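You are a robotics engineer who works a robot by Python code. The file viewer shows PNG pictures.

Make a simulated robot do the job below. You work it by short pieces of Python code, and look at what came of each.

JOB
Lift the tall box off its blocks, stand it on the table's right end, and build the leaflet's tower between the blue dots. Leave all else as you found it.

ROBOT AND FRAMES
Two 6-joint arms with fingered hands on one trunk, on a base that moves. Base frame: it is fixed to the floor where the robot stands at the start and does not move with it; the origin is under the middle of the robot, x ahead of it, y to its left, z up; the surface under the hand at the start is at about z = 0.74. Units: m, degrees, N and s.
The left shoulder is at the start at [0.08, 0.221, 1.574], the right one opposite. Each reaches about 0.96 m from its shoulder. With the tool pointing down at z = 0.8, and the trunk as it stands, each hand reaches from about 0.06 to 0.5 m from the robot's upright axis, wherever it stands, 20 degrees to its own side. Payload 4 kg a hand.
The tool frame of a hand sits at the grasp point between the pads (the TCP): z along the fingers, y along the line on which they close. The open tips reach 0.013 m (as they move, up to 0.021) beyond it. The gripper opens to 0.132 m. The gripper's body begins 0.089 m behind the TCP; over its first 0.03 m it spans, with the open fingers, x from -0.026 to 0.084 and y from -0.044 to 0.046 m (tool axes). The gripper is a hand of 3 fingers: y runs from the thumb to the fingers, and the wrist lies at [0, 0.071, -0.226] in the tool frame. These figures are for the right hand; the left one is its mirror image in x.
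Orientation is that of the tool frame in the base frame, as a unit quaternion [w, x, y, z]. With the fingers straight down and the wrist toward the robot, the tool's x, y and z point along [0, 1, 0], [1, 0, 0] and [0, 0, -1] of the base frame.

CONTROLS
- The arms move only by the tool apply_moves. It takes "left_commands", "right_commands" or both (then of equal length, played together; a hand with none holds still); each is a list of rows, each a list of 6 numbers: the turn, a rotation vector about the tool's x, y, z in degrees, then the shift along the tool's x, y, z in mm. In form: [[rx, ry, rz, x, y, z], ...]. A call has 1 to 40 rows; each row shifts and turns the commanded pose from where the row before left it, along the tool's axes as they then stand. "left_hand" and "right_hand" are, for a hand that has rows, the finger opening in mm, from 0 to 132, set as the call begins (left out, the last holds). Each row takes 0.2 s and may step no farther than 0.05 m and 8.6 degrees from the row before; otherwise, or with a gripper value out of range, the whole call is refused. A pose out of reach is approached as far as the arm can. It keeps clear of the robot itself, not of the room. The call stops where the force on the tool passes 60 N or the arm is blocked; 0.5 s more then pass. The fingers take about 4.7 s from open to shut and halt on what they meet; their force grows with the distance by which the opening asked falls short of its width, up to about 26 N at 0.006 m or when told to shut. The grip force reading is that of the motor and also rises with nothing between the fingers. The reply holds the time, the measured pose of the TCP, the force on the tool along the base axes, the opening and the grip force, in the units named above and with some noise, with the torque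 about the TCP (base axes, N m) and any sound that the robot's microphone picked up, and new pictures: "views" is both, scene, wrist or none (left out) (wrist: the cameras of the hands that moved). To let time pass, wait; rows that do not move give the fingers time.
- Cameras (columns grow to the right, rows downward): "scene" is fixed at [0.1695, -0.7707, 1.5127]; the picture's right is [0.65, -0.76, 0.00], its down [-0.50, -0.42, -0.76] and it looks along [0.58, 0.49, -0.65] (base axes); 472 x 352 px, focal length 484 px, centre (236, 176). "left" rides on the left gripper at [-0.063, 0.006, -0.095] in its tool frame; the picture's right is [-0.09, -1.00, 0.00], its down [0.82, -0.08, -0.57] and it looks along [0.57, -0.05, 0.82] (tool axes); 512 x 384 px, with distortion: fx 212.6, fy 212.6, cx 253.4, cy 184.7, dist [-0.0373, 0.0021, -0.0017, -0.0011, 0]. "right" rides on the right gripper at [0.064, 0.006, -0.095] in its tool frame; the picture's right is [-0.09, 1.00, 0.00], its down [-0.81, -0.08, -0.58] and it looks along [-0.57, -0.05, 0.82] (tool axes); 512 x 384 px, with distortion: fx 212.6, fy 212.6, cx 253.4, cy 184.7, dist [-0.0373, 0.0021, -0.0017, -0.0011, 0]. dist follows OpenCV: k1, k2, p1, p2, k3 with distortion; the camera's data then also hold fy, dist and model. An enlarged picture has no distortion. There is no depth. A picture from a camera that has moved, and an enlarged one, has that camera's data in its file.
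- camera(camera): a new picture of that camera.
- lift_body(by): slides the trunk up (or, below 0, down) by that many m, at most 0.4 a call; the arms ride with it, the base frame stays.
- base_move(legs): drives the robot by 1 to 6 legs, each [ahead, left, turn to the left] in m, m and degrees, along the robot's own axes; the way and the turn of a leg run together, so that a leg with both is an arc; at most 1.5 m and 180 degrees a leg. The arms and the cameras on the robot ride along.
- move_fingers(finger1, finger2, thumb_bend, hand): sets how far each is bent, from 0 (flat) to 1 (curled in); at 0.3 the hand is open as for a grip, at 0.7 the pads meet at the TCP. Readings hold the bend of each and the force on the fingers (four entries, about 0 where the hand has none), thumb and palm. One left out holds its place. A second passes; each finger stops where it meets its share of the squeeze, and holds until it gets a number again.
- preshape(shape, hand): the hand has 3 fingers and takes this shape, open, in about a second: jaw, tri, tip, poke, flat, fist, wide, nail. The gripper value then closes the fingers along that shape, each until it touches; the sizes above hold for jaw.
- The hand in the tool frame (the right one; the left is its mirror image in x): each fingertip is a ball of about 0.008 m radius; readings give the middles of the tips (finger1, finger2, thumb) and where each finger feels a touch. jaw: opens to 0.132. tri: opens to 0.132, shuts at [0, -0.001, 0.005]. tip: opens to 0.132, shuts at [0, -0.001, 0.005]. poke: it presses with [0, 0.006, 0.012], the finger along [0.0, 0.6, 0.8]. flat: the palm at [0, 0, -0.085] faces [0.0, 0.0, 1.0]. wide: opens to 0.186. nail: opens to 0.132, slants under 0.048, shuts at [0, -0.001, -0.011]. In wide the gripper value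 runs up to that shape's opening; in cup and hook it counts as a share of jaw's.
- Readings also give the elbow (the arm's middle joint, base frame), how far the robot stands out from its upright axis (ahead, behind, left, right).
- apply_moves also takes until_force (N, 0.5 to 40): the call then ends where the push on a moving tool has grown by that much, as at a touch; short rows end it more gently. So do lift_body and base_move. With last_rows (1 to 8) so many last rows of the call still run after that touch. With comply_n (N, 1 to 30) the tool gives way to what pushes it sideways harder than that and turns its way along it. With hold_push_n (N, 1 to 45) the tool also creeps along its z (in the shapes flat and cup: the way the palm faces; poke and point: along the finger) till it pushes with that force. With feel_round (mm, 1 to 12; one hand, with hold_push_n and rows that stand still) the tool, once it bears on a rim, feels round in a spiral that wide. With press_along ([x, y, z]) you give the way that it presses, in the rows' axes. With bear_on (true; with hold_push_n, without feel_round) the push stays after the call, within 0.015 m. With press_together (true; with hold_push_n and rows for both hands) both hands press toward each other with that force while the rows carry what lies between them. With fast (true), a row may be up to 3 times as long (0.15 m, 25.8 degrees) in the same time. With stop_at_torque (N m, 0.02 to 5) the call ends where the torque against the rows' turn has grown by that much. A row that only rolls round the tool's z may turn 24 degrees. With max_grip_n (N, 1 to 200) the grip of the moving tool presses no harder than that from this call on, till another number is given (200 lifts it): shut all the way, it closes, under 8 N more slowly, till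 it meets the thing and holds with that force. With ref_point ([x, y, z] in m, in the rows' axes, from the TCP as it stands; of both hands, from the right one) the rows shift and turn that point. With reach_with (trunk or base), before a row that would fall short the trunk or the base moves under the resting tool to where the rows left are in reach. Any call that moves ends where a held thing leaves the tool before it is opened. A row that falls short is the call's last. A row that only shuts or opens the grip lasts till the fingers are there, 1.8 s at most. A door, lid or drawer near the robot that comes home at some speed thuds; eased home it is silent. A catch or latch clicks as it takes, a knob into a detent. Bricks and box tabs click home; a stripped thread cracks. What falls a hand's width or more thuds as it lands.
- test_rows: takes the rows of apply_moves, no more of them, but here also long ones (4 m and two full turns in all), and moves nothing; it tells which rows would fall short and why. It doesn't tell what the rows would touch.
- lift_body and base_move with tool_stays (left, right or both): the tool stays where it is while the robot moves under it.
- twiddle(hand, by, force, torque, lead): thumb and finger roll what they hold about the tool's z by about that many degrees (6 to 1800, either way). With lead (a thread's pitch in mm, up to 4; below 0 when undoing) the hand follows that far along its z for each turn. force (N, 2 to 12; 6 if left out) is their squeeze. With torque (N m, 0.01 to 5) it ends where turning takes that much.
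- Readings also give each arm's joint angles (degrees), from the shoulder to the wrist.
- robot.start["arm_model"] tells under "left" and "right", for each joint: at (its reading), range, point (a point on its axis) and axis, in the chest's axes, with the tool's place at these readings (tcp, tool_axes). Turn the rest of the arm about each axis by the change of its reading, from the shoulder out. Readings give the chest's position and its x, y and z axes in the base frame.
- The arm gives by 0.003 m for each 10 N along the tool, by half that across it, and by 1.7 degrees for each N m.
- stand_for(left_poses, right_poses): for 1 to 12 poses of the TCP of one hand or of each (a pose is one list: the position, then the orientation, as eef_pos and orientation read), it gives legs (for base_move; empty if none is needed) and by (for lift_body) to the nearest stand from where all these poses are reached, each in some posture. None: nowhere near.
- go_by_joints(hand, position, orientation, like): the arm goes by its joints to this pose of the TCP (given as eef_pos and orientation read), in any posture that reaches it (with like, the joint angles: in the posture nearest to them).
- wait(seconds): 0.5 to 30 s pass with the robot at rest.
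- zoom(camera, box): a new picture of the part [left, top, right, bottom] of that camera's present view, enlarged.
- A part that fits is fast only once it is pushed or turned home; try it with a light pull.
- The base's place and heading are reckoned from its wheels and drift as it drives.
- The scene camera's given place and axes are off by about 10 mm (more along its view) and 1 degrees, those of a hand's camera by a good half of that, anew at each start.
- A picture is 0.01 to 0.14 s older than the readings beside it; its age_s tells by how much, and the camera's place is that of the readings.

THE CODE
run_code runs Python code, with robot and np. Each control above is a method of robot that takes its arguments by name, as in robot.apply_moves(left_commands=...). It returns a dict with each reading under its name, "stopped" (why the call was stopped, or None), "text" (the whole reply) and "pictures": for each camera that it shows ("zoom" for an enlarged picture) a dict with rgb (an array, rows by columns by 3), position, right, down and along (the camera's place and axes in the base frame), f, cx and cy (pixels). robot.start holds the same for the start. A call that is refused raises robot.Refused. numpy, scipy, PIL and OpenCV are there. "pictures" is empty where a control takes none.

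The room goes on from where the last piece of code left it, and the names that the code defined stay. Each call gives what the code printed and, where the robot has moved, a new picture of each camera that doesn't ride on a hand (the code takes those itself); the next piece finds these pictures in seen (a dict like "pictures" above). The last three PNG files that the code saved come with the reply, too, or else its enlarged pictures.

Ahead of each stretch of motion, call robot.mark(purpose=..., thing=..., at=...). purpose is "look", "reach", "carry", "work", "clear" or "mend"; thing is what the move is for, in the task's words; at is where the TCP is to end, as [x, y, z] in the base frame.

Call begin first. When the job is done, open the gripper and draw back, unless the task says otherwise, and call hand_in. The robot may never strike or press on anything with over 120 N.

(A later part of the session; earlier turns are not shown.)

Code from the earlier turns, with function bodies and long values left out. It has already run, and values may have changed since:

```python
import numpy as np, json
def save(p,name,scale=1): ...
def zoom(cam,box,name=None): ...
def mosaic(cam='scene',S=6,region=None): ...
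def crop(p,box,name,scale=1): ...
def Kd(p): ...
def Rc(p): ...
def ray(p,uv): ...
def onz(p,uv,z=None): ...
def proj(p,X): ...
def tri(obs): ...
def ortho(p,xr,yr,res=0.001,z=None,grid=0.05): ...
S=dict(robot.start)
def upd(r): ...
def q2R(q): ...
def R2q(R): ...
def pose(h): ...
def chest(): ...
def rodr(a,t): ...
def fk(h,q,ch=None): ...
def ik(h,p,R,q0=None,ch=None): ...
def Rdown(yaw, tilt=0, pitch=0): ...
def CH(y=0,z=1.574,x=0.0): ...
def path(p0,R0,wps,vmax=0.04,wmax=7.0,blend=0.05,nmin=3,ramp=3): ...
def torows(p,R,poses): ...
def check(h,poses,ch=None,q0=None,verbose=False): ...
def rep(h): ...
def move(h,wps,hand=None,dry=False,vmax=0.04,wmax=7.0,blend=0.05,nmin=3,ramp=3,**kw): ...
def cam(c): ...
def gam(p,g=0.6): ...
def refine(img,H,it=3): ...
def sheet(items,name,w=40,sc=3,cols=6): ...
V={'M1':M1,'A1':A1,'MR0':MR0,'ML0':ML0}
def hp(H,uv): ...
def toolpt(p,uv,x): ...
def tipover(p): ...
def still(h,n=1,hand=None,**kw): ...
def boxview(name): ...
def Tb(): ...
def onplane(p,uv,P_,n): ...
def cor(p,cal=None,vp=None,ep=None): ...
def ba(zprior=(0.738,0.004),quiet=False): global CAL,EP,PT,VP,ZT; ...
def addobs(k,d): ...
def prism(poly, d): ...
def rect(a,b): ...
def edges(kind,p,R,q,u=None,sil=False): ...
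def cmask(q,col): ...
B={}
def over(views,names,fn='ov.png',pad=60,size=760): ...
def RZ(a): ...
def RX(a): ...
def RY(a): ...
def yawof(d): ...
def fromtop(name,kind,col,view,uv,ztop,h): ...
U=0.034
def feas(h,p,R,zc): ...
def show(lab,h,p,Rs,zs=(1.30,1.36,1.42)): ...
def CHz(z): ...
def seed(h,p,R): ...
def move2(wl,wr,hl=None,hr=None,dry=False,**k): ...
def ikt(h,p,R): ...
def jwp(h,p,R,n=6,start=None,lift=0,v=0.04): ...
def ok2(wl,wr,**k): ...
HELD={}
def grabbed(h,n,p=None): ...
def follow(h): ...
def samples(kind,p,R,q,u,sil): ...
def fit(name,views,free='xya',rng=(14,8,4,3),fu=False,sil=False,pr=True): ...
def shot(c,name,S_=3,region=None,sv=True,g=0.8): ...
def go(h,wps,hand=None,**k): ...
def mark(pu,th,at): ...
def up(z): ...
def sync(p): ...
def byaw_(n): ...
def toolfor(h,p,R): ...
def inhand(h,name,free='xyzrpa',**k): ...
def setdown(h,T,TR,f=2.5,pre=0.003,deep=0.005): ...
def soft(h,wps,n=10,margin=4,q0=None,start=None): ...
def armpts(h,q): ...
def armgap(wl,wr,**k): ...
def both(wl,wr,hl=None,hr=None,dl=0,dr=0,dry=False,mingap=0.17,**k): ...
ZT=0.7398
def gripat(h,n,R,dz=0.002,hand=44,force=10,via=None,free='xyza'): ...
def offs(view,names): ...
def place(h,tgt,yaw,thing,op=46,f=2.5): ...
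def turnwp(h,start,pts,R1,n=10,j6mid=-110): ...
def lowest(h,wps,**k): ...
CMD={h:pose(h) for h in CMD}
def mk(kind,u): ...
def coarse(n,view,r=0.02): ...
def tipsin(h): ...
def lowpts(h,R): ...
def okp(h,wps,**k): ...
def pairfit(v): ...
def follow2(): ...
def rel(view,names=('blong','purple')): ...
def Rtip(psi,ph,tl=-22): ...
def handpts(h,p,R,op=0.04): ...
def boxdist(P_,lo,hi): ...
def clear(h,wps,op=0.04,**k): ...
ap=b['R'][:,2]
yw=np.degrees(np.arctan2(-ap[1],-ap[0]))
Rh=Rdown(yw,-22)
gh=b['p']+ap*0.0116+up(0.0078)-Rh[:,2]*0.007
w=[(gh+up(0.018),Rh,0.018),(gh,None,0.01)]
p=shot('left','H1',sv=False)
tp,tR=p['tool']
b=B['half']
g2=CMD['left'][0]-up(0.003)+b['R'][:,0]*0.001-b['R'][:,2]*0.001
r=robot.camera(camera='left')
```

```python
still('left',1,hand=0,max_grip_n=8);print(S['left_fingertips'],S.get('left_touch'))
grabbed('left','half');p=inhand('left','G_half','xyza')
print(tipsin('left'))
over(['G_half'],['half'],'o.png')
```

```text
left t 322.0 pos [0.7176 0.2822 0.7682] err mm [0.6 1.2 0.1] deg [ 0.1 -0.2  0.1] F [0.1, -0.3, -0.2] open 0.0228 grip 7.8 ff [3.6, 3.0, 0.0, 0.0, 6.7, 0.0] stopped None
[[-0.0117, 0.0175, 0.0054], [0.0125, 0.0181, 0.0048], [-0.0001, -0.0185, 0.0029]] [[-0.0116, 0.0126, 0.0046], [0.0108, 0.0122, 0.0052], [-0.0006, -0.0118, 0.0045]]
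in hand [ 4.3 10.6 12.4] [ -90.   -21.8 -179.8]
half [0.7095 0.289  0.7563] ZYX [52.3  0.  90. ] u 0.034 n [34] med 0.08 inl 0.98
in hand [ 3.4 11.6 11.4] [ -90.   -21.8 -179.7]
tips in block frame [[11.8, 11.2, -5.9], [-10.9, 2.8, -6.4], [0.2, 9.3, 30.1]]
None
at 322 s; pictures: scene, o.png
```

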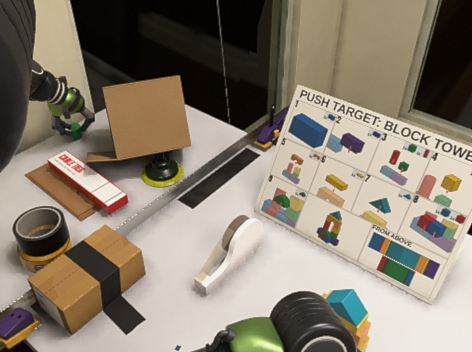

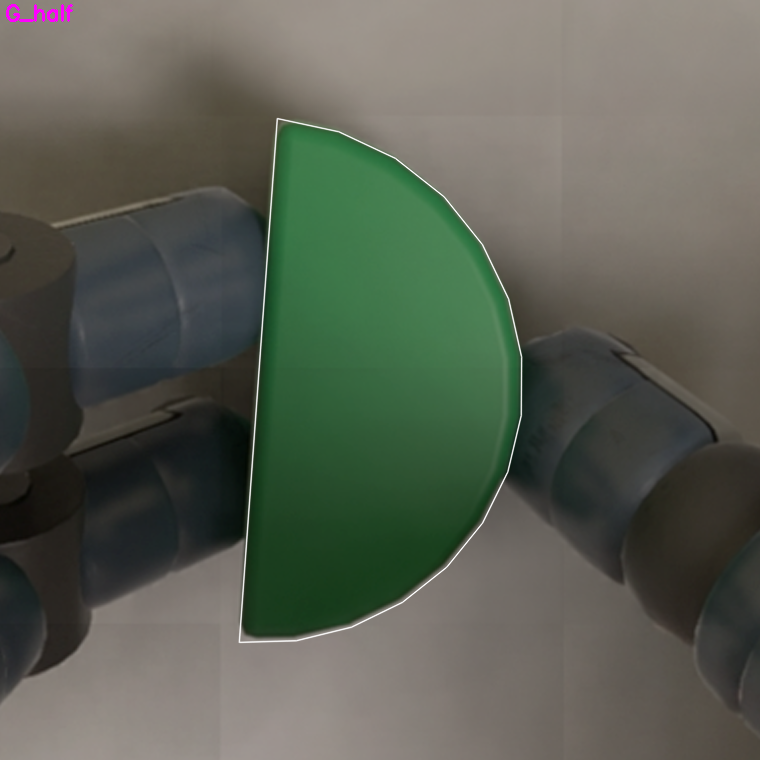

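```python
Rt=Rtip(48,39)
for ph in (34,36,38,39,40,42):
    lo,t=lowpts('left',Rtip(48,ph));print(ph,round(lo,4),((t-lo)*1000).round(1))
lo,t=lowpts('left',Rt);PS=np.array([0.50,-0.48,ZT-lo]);print(PS)
c=CMD['left'][0]
w=[(c+[-0.004,-0.004,0.04],None,0.018),(np.array([0.645,0.245,0.87]),Rdown(138,-22),0.04),(np.array([0.53,0.15,0.91]),Rtip(125,0),0.045),(np.array([0.51,-0.05,0.91]),Rtip(98,8),0.045),(np.array([0.51,-0.29,0.89]),Rtip(68,22),0.045),(np.array([0.50,-0.46,0.82]),Rtip(51,36),0.04),(PS+up(0.012),Rt,0.018)]
move('left',w,dry=True,blend=0.05)
clear('left',w,0.024,blend=0.05)
P_=path(*CMD['left'],w,blend=0.05)
H=np.vstack([handpts('left',p,R,0.024) for p,R in P_])
C=np.array([(0.713,0.114,0.96),(0.775,0.218,0.883),(0.613,0.08,0.82),(0.679,0.19,0.752),(0.66,0.04,0.84)])
E=np.vstack([np.linspace(C[i],C[j],20) for i in range(5) for j in range(i)])
print('carton',np.linalg.norm(H[:,None]-E[None],axis=-1).min(), len(P_))
e,Q=check('left',P_);e2,Qr=check('right',[CMD['right']])
print(min(np.linalg.norm(armpts('left',x)[:,None]-armpts('right',Qr[0])[None],axis=-1).min() for x in Q))
A=armpts('left',Q[-1]);print(A.round(3)[::max(1,len(A)//15)])
```

```text
34 -0.03 [11.7  4.3 29.2]
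36 -0.0298 [11.   3.7 29.5]
38 -0.0295 [10.2  3.1 29.8]
39 -0.0293 [ 9.8  2.8 29.9]
40 -0.0292 [ 9.4  2.5 30. ]
42 -0.0288 [ 8.6  1.9 30.2]
[ 0.5    -0.48    0.7691]
28 rows; worst 0.0 [ -31.  -24.    0.   51.   39. -100.   52.] [ 48.  25.   0. 127.  84. -55.  85.] maxstep [ 8.  5.  0. 11.  4.  7.  5.]
left hand would fall short: row 14, 15, 16 (row 14: the arm would meet the robot's body; short by 0.013 m and 2.0 degrees; another posture of the arm reaches the last pose; with reach_with the robot looks for a place from which the rows are in reach)
left fingertips at the last pose, as now bent (base frame): [[0.517, -0.478, 0.767], [0.497, -0.467, 0.76], [0.488, -0.493, 0.788]]
tower 0.1 0.283; base 0.085 0.291; cubes 0.085 0.321; box 0.435 0.666; parcel 0.051 0.107; disp 0.094 0.116; rolls 0.045 0.198; wall 0.021 0.095 low 0.748
carton 0.014494489391447957 28
0.2533738903949578
[[ 0.218 -0.078  1.425]
 [ 0.242 -0.092  1.32 ]
 [ 0.266 -0.106  1.216]
 [ 0.29  -0.121  1.112]
 [ 0.302 -0.128  1.06 ]
 [ 0.376 -0.173  1.014]
 [ 0.45  -0.218  0.968]
 [ 0.525 -0.262  0.922]
 [ 0.562 -0.285  0.899]
 [ 0.549 -0.315  0.892]
 [ 0.535 -0.346  0.885]
 [ 0.521 -0.376  0.878]
 [ 0.515 -0.391  0.875]
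 [ 0.51  -0.416  0.848]
 [ 0.506 -0.442  0.821]
 [ 0.502 -0.467  0.795]
 [ 0.546 -0.428  0.857]]
at 322 s; pictures: scene
```

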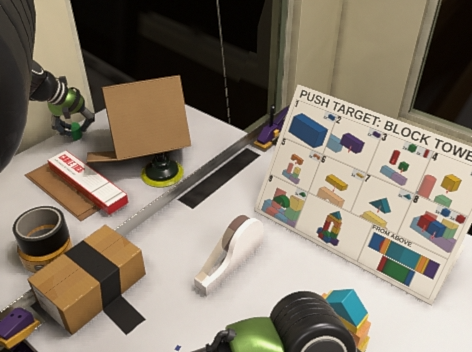

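```python
def tst(w):
    move('left',w,dry=True,blend=0.05)
    clear('left',w,0.024,blend=0.05)
    P_=path(*CMD['left'],w,blend=0.05)
    print('carton',[round(np.linalg.norm(handpts('left',p,R,0.024)[:,None]-E[None],axis=-1).min(),3).item() for p,R in P_[:18]])
w=[(c+[-0.012,-0.004,0.035],None,0.018),(np.array([0.63,0.262,0.85]),Rdown(141,-22),0.04),(np.array([0.53,0.17,0.90]),Rtip(130,0,-16),0.045),(np.array([0.535,-0.05,0.90]),Rtip(100,8,-10),0.045),(np.array([0.52,-0.29,0.885]),Rtip(68,22,-16),0.045),(np.array([0.50,-0.46,0.82]),Rtip(51,36),0.04),(PS+up(0.012),Rt,0.018)]
tst(w)
```

```text
28 rows; worst 0.0 [ -31.  -16.    0.   52.   40. -104.   52.] [ 49.  25.   0. 120.  84. -55.  86.] maxstep [ 7.  5.  0. 10.  4.  7.  6.]
every row is in reach
left fingertips at the last pose, as now bent (base frame): [[0.518, -0.478, 0.767], [0.498, -0.467, 0.76], [0.489, -0.493, 0.788]]
tower 0.1 0.283; base 0.085 0.291; cubes 0.085 0.321; box 0.435 0.666; parcel 0.047 0.107; disp 0.094 0.116; rolls 0.05 0.203; wall 0.021 0.095 low 0.748
carton [0.018, 0.014, 0.02, 0.046, 0.064, 0.081, 0.095, 0.103, 0.099, 0.084, 0.084, 0.096, 0.109, 0.131, 0.16, 0.194, 0.221, 0.253]
at 322 s; pictures: scene
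```

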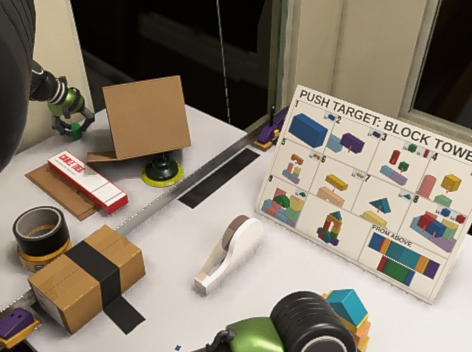

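```python
P_=path(*CMD['left'],w,blend=0.05)
for p,R in [CMD['left']]+P_[:4]:
    H=handpts('left',p,R,0.024);D=np.linalg.norm(H[:,None]-E[None],axis=-1);i,j=np.unravel_index(D.argmin(),D.shape)
    print(p.round(3),D.min().round(3),((H[i]-p)@R).round(3),H[i].round(3),E[j].round(3))
crop(shot('scene','X',S_=6,sv=False),(0,150,1300,1150),'c.png')
```

```text
[0.718 0.281 0.768] 0.021 [ 0.022 -0.049 -0.05 ] [0.733 0.221 0.807] [0.724 0.203 0.814]
[0.717 0.281 0.773] 0.018 [ 0.022 -0.049 -0.05 ] [0.731 0.22  0.811] [0.73  0.205 0.821]
[0.713 0.279 0.783] 0.014 [ 0.022 -0.049 -0.05 ] [0.728 0.219 0.821] [0.73  0.205 0.821]
[0.704 0.277 0.798] 0.02 [ 0.022 -0.049 -0.05 ] [0.719 0.217 0.837] [0.735 0.206 0.828]
[0.683 0.272 0.817] 0.046 [ 0.022 -0.028  0.013] [0.695 0.243 0.797] [0.709 0.199 0.793]
at 322 s; pictures: c.png
```

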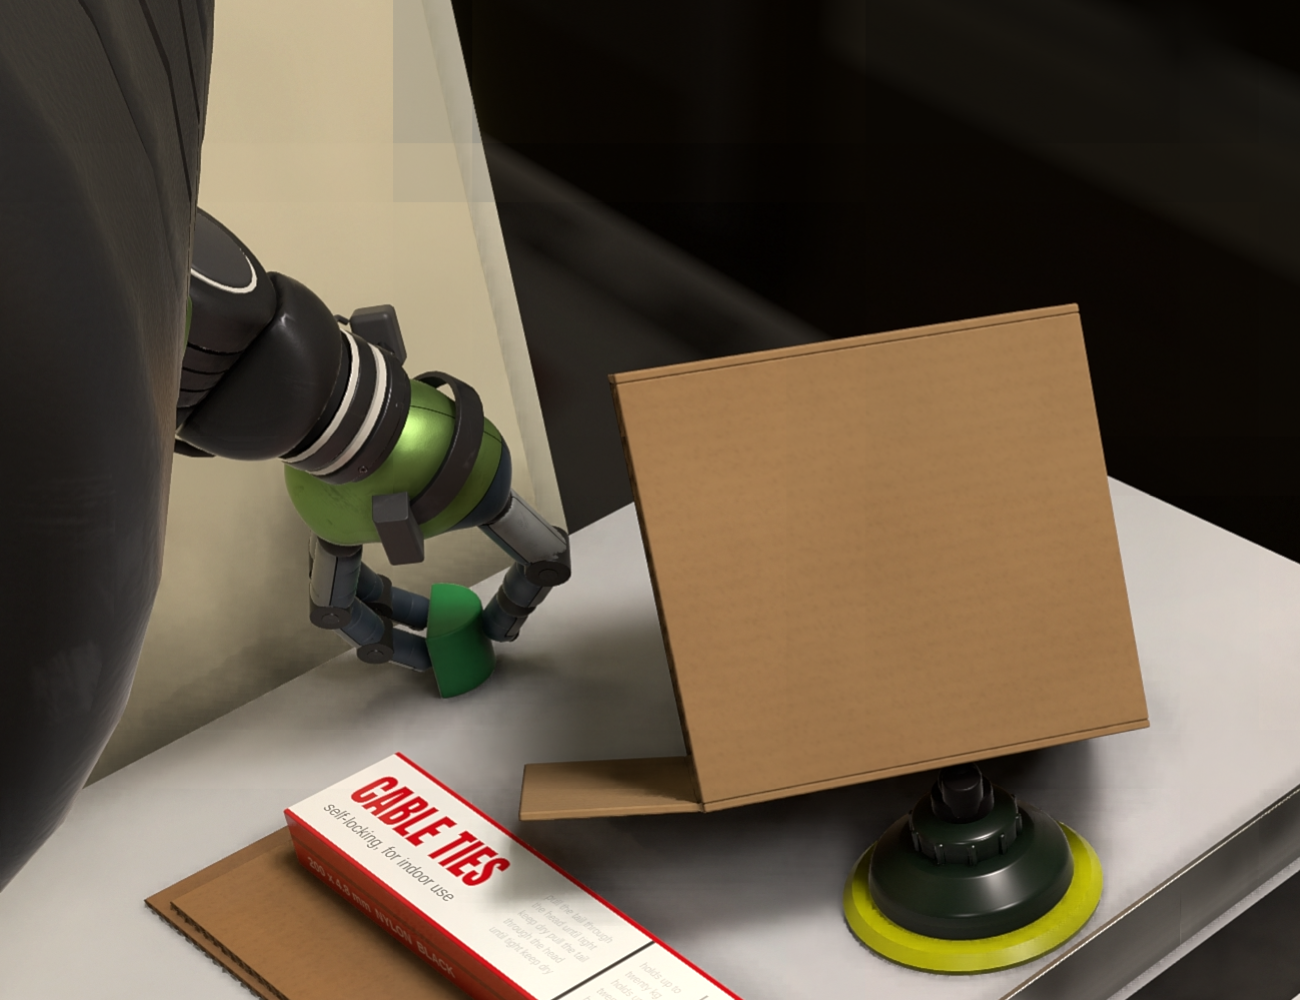

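```python
p=V['G_half'];save(gam(p,0.8),'h1.png')
```

```text
at 322 s; pictures: h1.png
```

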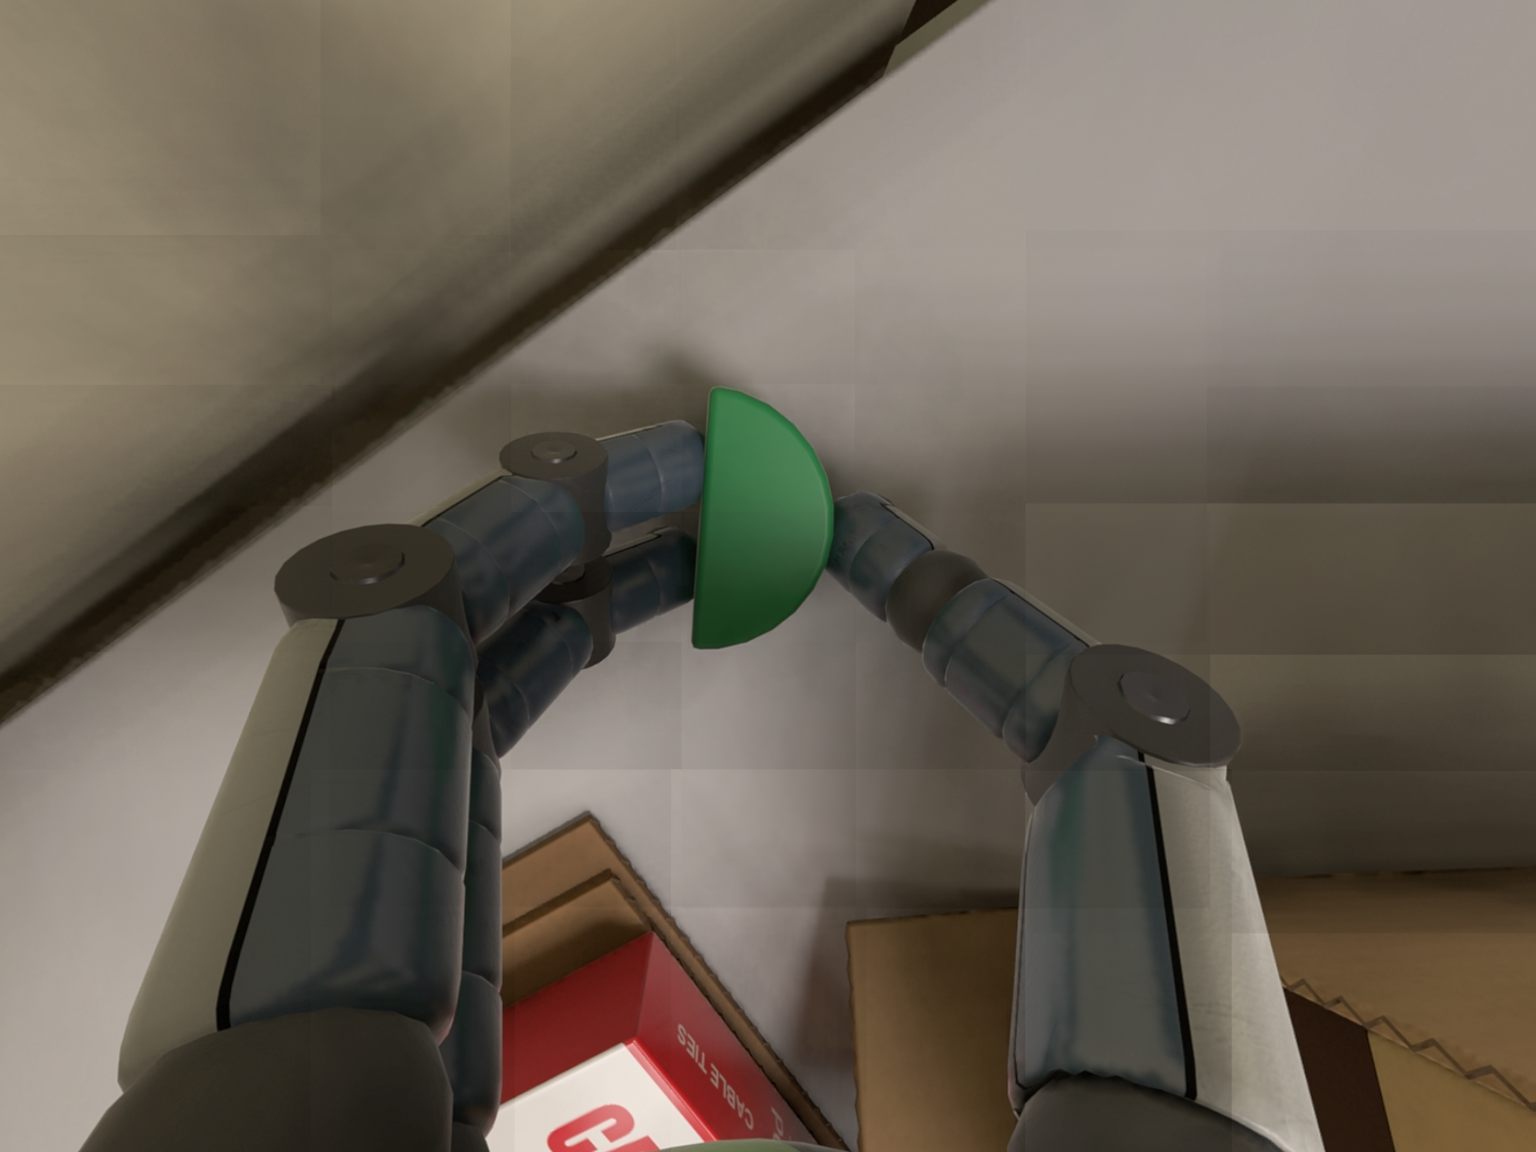

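```python
q=cor(V['G_half']);tp,tR=V['G_half']['tool']
def ontool(uv,x):
    v=np.squeeze(ray(q,[uv]))@tR;o=(np.array(q['position'])-tp)@tR;return o+v*(x-o[0])/v[0]
print(proj(q,np.array(S['left_fingertips'])@tR.T+tp))
for x in(-0.019,-0.0205,-0.022):
    print(x,ontool((554,452),x).round(4),ontool((367,560),x-0.002).round(4),ontool((567,574),x+0.024).round(4))
qs=cor(V['X'])
for uv,x in(((373,652+150),0.0205),((330,614+150),0.0225)):
    v=np.squeeze(ray(qs,[uv]))@tR;o=(np.array(qs['position'])-tp)@tR;print((o+v*(x-o[0])/v[0]).round(4))
print(proj(qs,np.array(S['left_fingertips'])@tR.T+tp)-[0,150])
print(proj(qs,np.array([[-.0238,.017,0],[-.0238,-.017,0]])@B['half']['R'].T+B['half']['p'])-[0,150])
```

```text
[[673.9117 451.8342]
 [668.8168 562.3283]
 [861.6299 529.7249]]
-0.019 [-0.019   0.0332 -0.0128] [-0.021   0.0439 -0.0448] [ 0.005   0.0337 -0.0112]
-0.0205 [-0.0205  0.0323 -0.0157] [-0.0225  0.0425 -0.0467] [ 0.0035  0.0331 -0.0131]
-0.022 [-0.022   0.0314 -0.0186] [-0.024   0.0412 -0.0487] [ 0.002   0.0325 -0.015 ]
[ 0.0205  0.0351 -0.0131]
[ 0.0225  0.0452 -0.0481]
[[420.1422 612.1198]
 [420.2525 654.8563]
 [500.2905 620.453 ]]
[[426.3518 643.323 ]
 [442.6274 704.494 ]]
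at 322 s; pictures: none, as the robot has not moved
```

```python
Rt=Rtip(48,37.5);lo,t=lowpts('left',Rt);PS=np.array([0.50,-0.48,ZT-lo])
w[-1]=(PS+up(0.012),Rt,0.018);w[-2]=(w[-2][0],Rtip(51,35),0.04)
mark('carry','green half-round block',PS)
go('left',w,blend=0.05)
p=inhand('left','C_half','xyzrpa');print(tipsin('left'))
over(['C_half'],['half'],'o.png');save(gam(p,0.8),'h1.png')
crop(shot('scene','X',S_=6,sv=False),(900,1300,2350,2112),'c.png')
```

```text
left t 328.7 pos [ 0.4991 -0.4798  0.7789] err mm [-0.9  0.2 -2.5] deg [ 0.3  0.4 -0. ] F [-1.2, -0.8, -0.9] open 0.0222 grip 7.5 ff [3.7, 2.9, 0.1, 0.0, 6.6, 0.0] stopped None
half [ 0.5015 -0.4796  0.7631] ZYX [-41.6  -1.   52.2] u 0.034 n [70] med 0.04 inl 0.99
in hand [ 2.5 11.2 11. ] [ -90.5  -20.6 -179.4]
tips in block frame [[11.3, 10.3, -6.4], [-11.6, 2.3, -6.8], [-0.1, 8.3, 29.7]]
None
at 329 s; pictures: scene, o.png, h1.png, c.png
```

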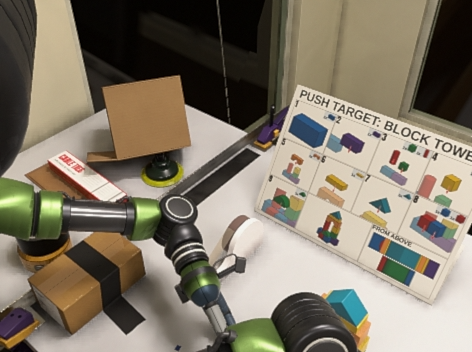

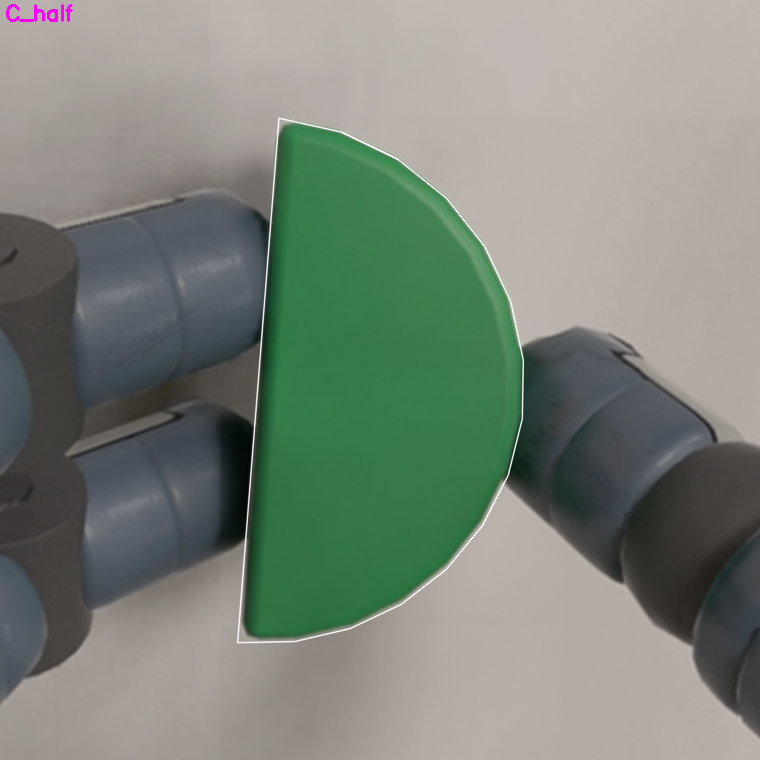

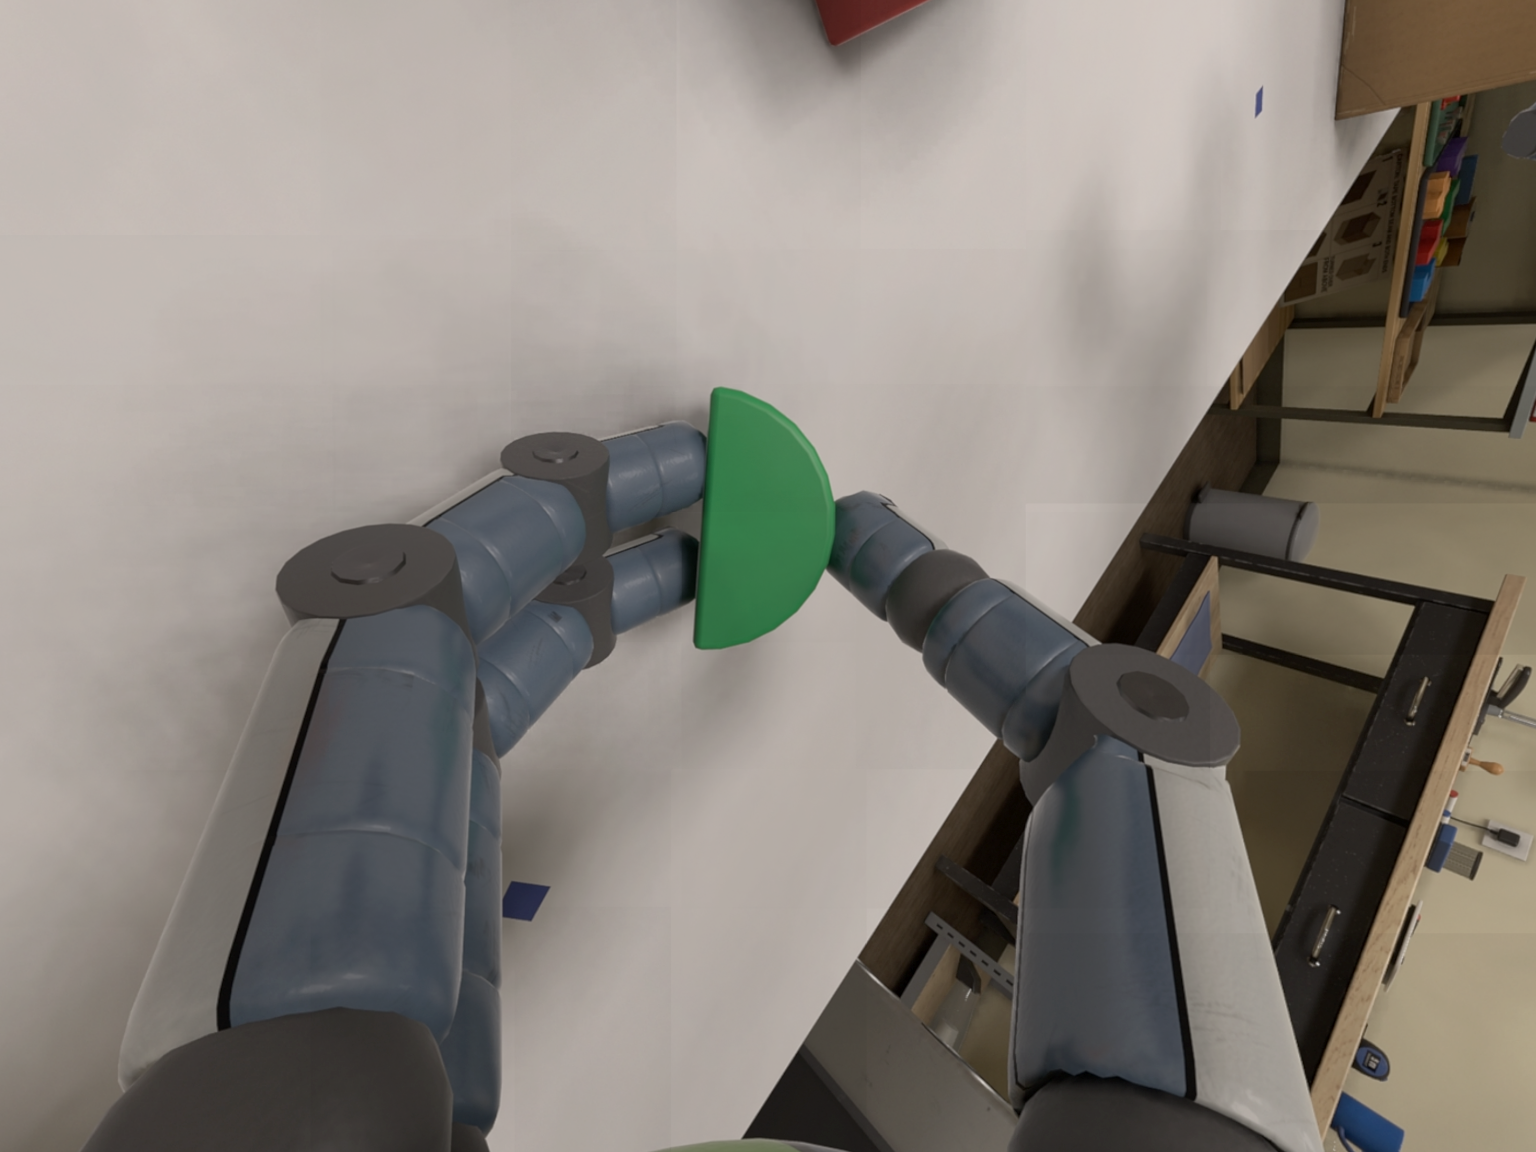

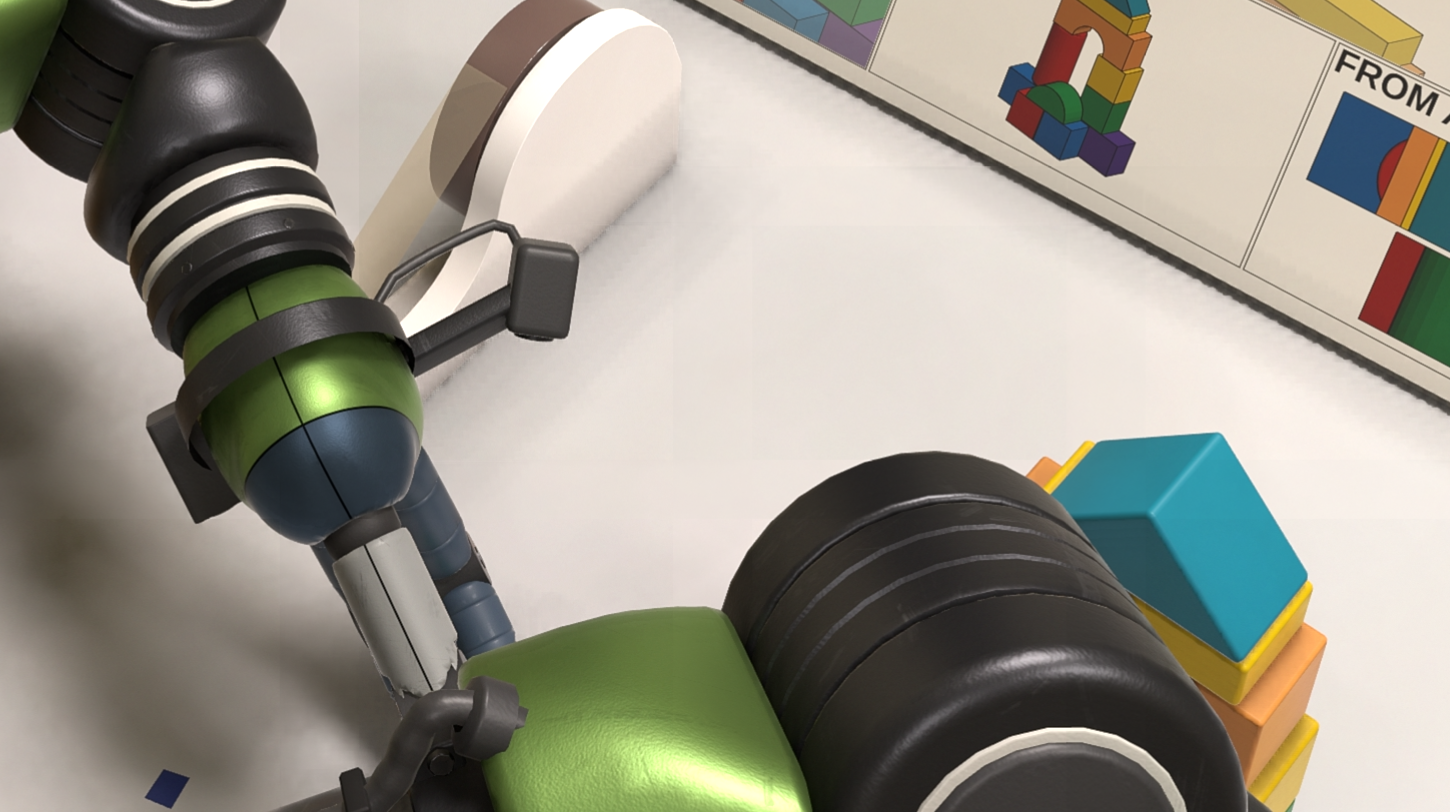

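```python
R_=CMD['left'][1];lo,t=lowpts('left',R_);print(lo,((t-lo)*1000).round(1))
T=np.r_[CMD['left'][0][:2],ZT-lo]
setdown('left',T,R_,f=2.0,pre=0.003,deep=0.003)
p=inhand('left','C_half2','xyzrpa');tipsin('left')
save(gam(p,0.8),'h1.png')
```

```text
-0.028863352408793504 [ 9.6  2.7 29. ]
left t 330.5 pos [ 0.5001 -0.4788  0.7692] err mm [1.2 1.2 3.5] deg [-0.  -0.1  0. ] F [-0.2, -0.5, -0.6] open 0.0222 grip 7.8 ff [3.8, 3.2, 0.0, 0.0, 7.4, 0.1] stopped stopped in row 7 (left hand): the force on the tool changed by as much as was asked; the commanded pose now lies on the row's line, as far along as the tool got
half [ 0.5023 -0.4791  0.7535] ZYX [-41.1  -0.5  51.8] u 0.034 n [65] med 0.03 inl 0.97
in hand [ 2.6 10.8 10.9] [-90.6 -20.8 179.8]
tips in block frame [[11.2, 10.2, -6.0], [-10.9, 3.6, -7.2], [-0.2, 7.3, 29.7]]
at 331 s; pictures: scene, h1.png
```

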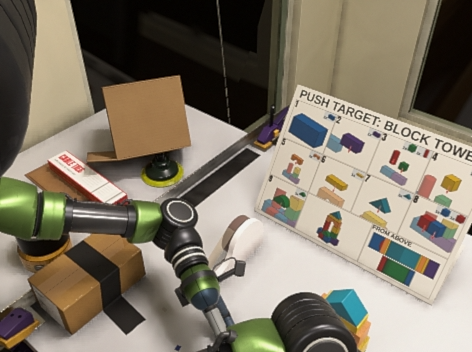

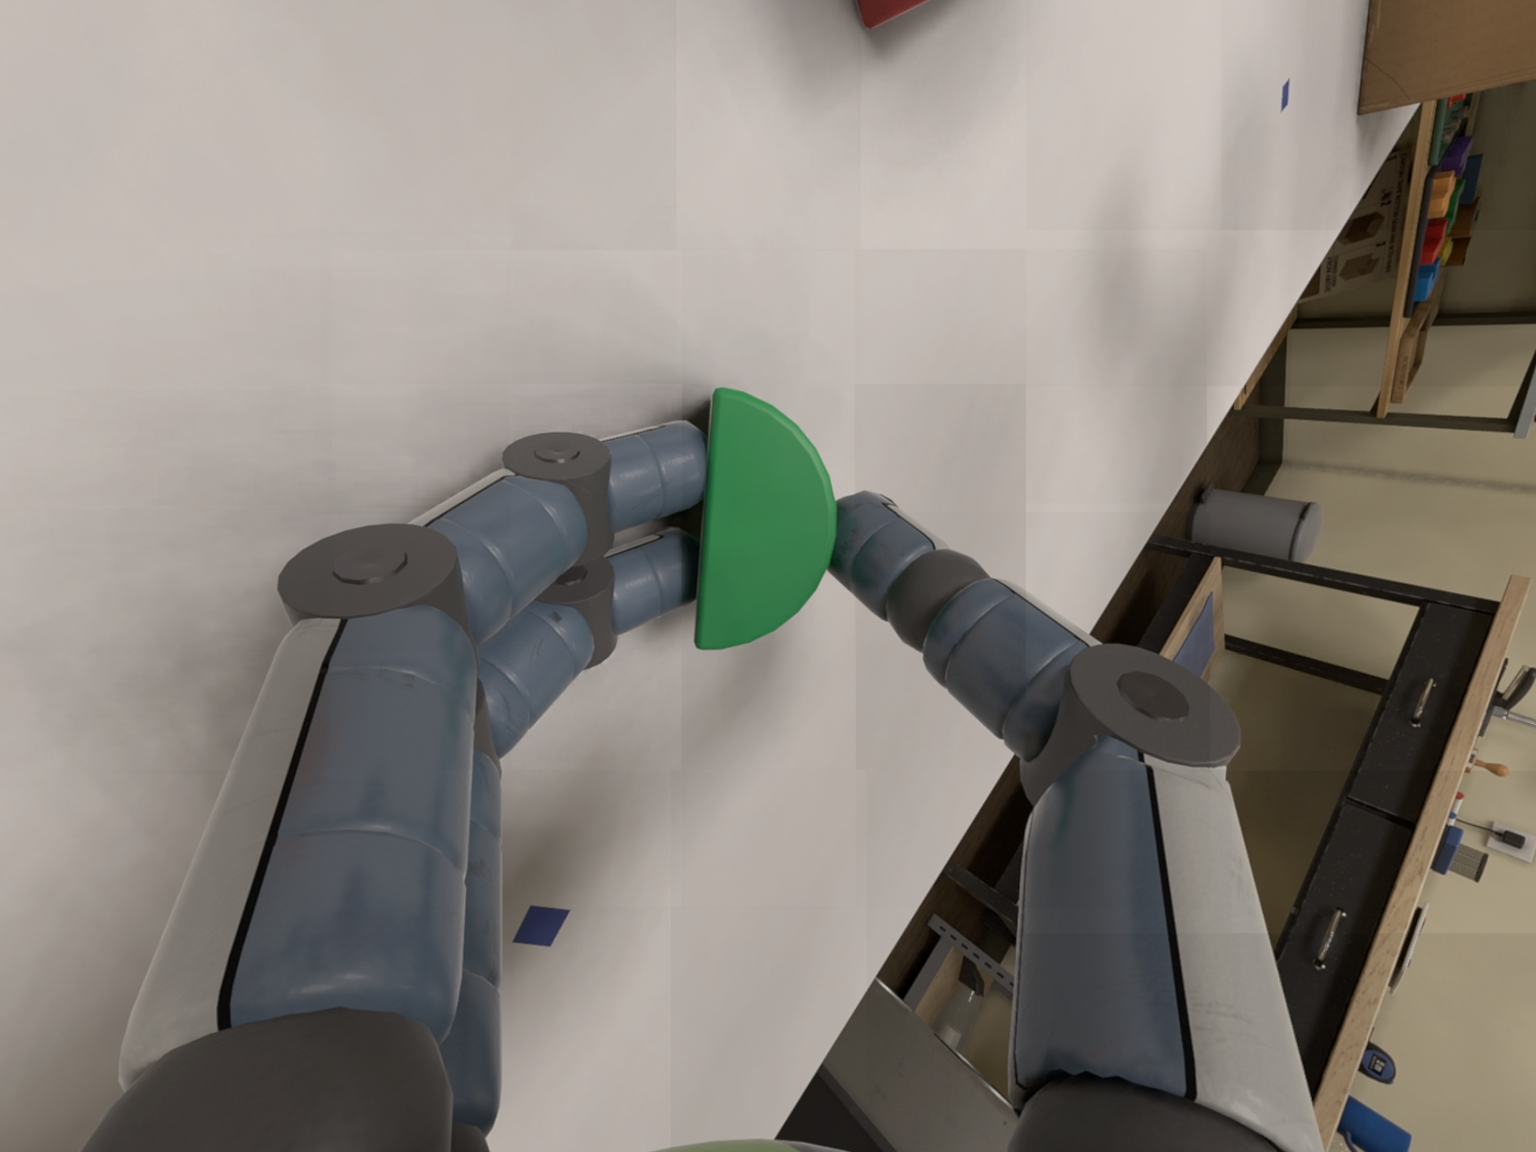

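```python
d=np.array([np.cos(np.radians(48.5)),np.sin(np.radians(48.5)),0]);c=CMD['left'][0].copy()
w=[(c+d*0.001+up(0.0015),None,0.0015),(c+d*0.014+up(0.004),None,0.003),(c+d*0.028+up(0.010),None,0.007)]
mark('work','green half-round block',w[-1][0])
go('left',w,hand=35,ramp=1,blend=0.001)
HELD.pop('left',None)
p=shot('left','T_half',sv=False);sync(p)
b=B['half'];piv=b['p']-b['R'][:,1]*0.017
b['p']=np.r_[(piv+d*0.017)[:2],ZT];b['R']=RZ(-41.2)
fit('half',['T_half'],'xya');over(['T_half'],['half'],'o.png');save(gam(p,0.8),'h1.png')
```

```text
left t 332.8 pos [ 0.518  -0.459   0.7793] err mm [-0.4 -0.5  0.5] deg [-0. -0. -0.] F [0.0, 0.0, 0.8] open 0.0362 grip 0.0 ff [0.0, 0.1, 0.0, 0.0, 0.1, 0.0] stopped None
half [ 0.5017 -0.4789  0.7398] ZYX [-40.2   0.    0. ] u 0.034 n [78] med 0.05 inl 1.0
at 333 s; pictures: scene, o.png, h1.png
```

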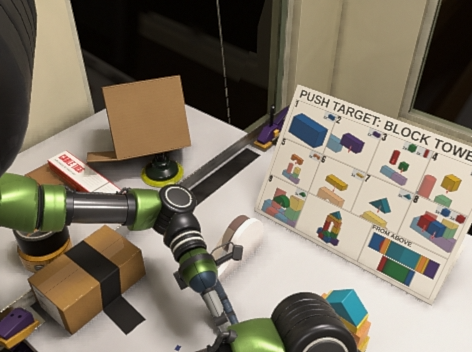

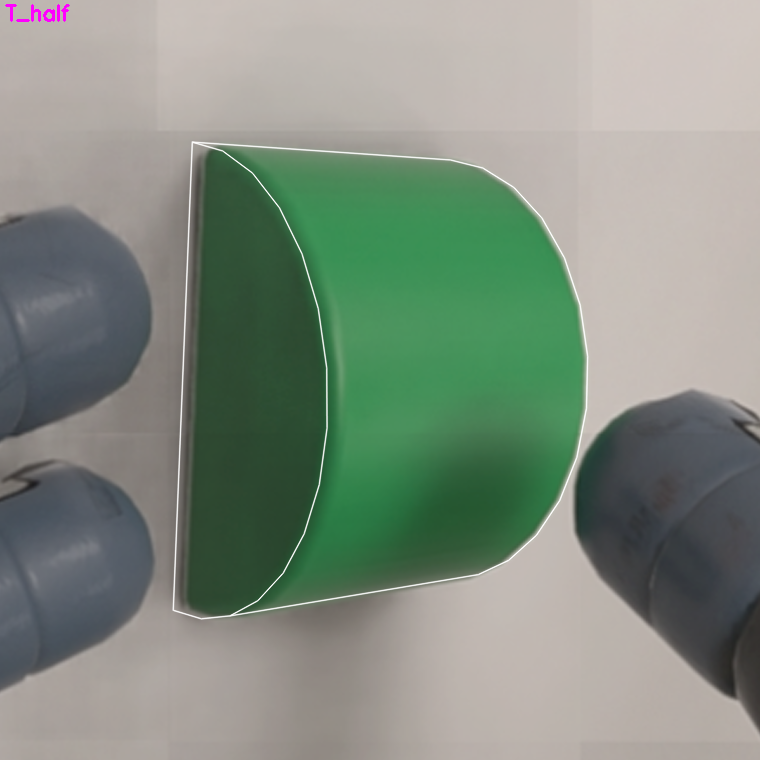

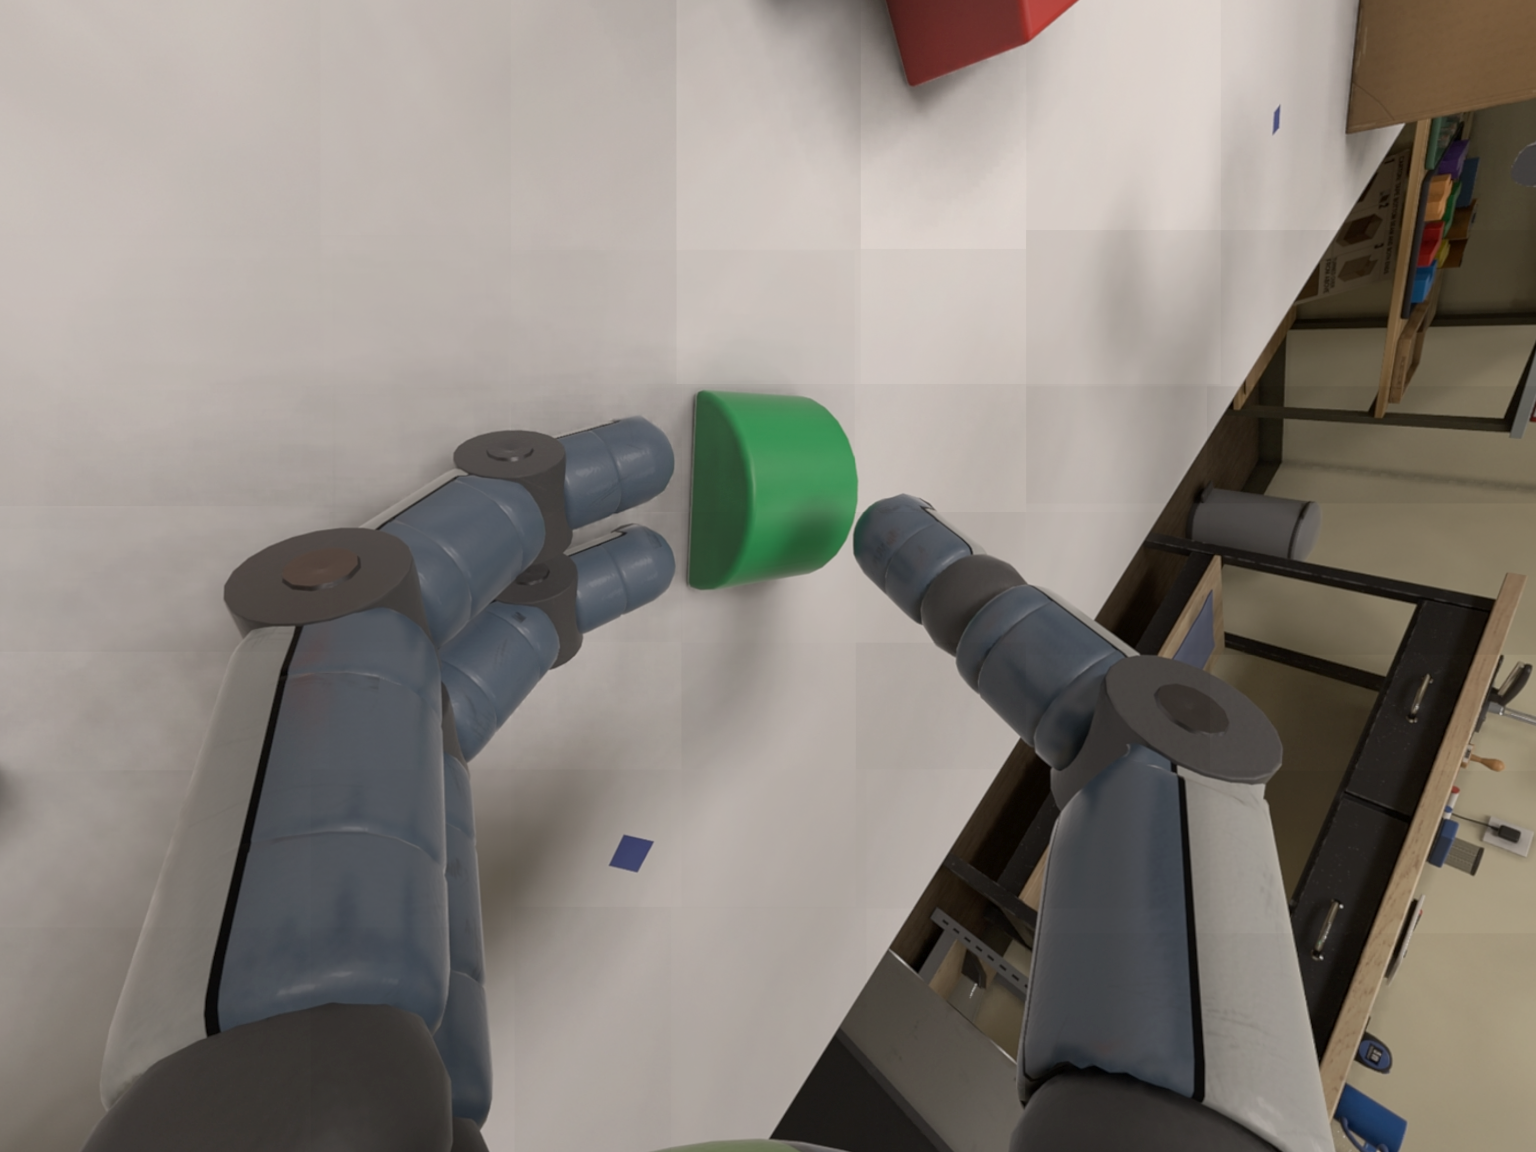

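```python
for n in B:print(n,B[n]['kind'],B[n]['p'].round(4),round(float(byaw_(n)),1))
b=B['half'];yw=float(byaw_('half'))+180;Rg=Rtip(yw,-4,-18)
tips=np.array([[0.012,0.027,0.0052],[-0.012,0.027,0.0052],[0,-0.029,0.004]])
def gpose():
    b=B['half'];yw=float(byaw_('half'))%180;Rg=Rtip(yw,-4,-18);xh=Rdown(yw)[:,0];t=tips@Rg.T
    mid=(t[0]+t[1])/4+t[2]/2;g=b['p']+xh*0.0025-mid;g[2]=b['p'][2]+0.0098-t[0,2];return g,Rg,(t[:,2]+g[2]-b['p'][2])
g,Rg,hs=gpose();print(g,hs)
c=CMD['left'][0]
wl=[(c+d*0.02+up(0.04),None,0.025),(np.array([0.54,-0.33,0.90]),Rtip(60,28,-18),0.045),(np.array([0.55,-0.12,0.98]),Rtip(85,15,-12),0.045)]
wr=[(np.array([0.485,-0.58,0.85]),Rtip(118,-2,-16),0.03),(g+up(0.045),Rg,0.025)]
both(wl,wr,hr=66,dr=2,dry=True,blend=0.03)
clear('left',wl,0.036,blend=0.03);clear('right',wr,0.08,blend=0.03)
Tp=np.array([0.565,-0.615,g[2]+U]);Rp=Rtip(89,-4,-18)
w2=wr+[(g,None,0.03),(g+up(0.03),None,0.03),(np.array([0.51,-0.58,0.805]),Rtip(100,-4,-18),0.04),(Tp+[-0.03,0,0.008],Rp,0.03),(Tp,None,0.03)]
move('right',w2,dry=True,blend=0.01);clear('right',w2,0.045,blend=0.01)
```

```text
bcube cube [ 0.5692 -0.6327  0.7568] 177.4
gcube cube [ 0.6057 -0.6449  0.7908] 88.8
plank plank [ 0.6061 -0.6144  0.8843] -91.2
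purple long [ 0.6057 -0.6486  0.7568] 88.6
cyl cyl [ 0.6076 -0.5845  0.8078] -25.3
tri tri [ 0.6056 -0.6148  0.9041] -91.0
arch arch [ 0.6062 -0.6137  0.8588] 89.3
blong long [ 0.6061 -0.5802  0.7568] -90.8
rcube cube [ 0.5691 -0.5982  0.7568] -0.9
half half [ 0.5017 -0.4789  0.7398] -40.2
ycube cube [ 0.6063 -0.645   0.8248] -90.9
[ 0.4986 -0.4815  0.7563] [0.0098 0.0172 0.0107]
14 rows gap 0.276 0 err 0.0 0.0 right hand would fall short: row 5, 6, 7, 8, 9, 10 (row 5: the arm would meet the robot's body; short by 0.028 m and 5.0 degrees; another posture of the arm reaches the last pose; with reach_with the robot looks for a place from which the rows are in reach)
[0.28 0.28 0.28 0.29 0.3  0.31 0.32 0.34 0.36 0.38 0.4  0.41 0.4  0.4 ] [ -27.   -9.    0.   60.   63. -113.   53.] [ 17.   9.   0. 125.  81. -85.  95.] [  -7.  -31.    0.  115.  -26.  -66. -120.] [  33.  -21.    0.  124.  -20.  -52. -117.]
tower 0.099 0.302; base 0.09 0.312; cubes 0.095 0.343; box 0.454 0.686; parcel 0.078 0.115; disp 0.073 0.114; rolls 0.122 0.215; wall 0.389 0.343 low 0.748
tower 0.041 0.211; base 0.052 0.307; cubes 0.042 0.296; box 0.166 0.329; parcel 0.19 0.336; disp 0.172 0.335; rolls 0.336 0.447; wall 0.778 0.851 low 0.778
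23 rows; worst 0.0 [  -7.  -31.    0.  104.  -36.  -72. -120.] [ 32. -15.   0. 124. -20. -46. -83.] maxstep [5. 3. 0. 5. 3. 4. 6.]
right hand would fall short: row 3, 4, 5, 6, 7, 8 (row 3: the arm would meet the robot's body; short by 0.027 m and 5.0 degrees; another posture of the arm reaches the last pose; with reach_with the robot looks for a place from which the rows are in reach)
right fingertips at the last pose, as now bent (base frame): [[0.555, -0.567, 0.785], [0.578, -0.568, 0.793], [0.565, -0.664, 0.783]]
tower 0.0 0.124; base 0.008 0.253; cubes 0.005 0.243; box 0.178 0.329; parcel 0.201 0.312; disp 0.172 0.305; rolls 0.348 0.432; wall 0.789 0.851 low 0.74
at 333 s; pictures: scene
```

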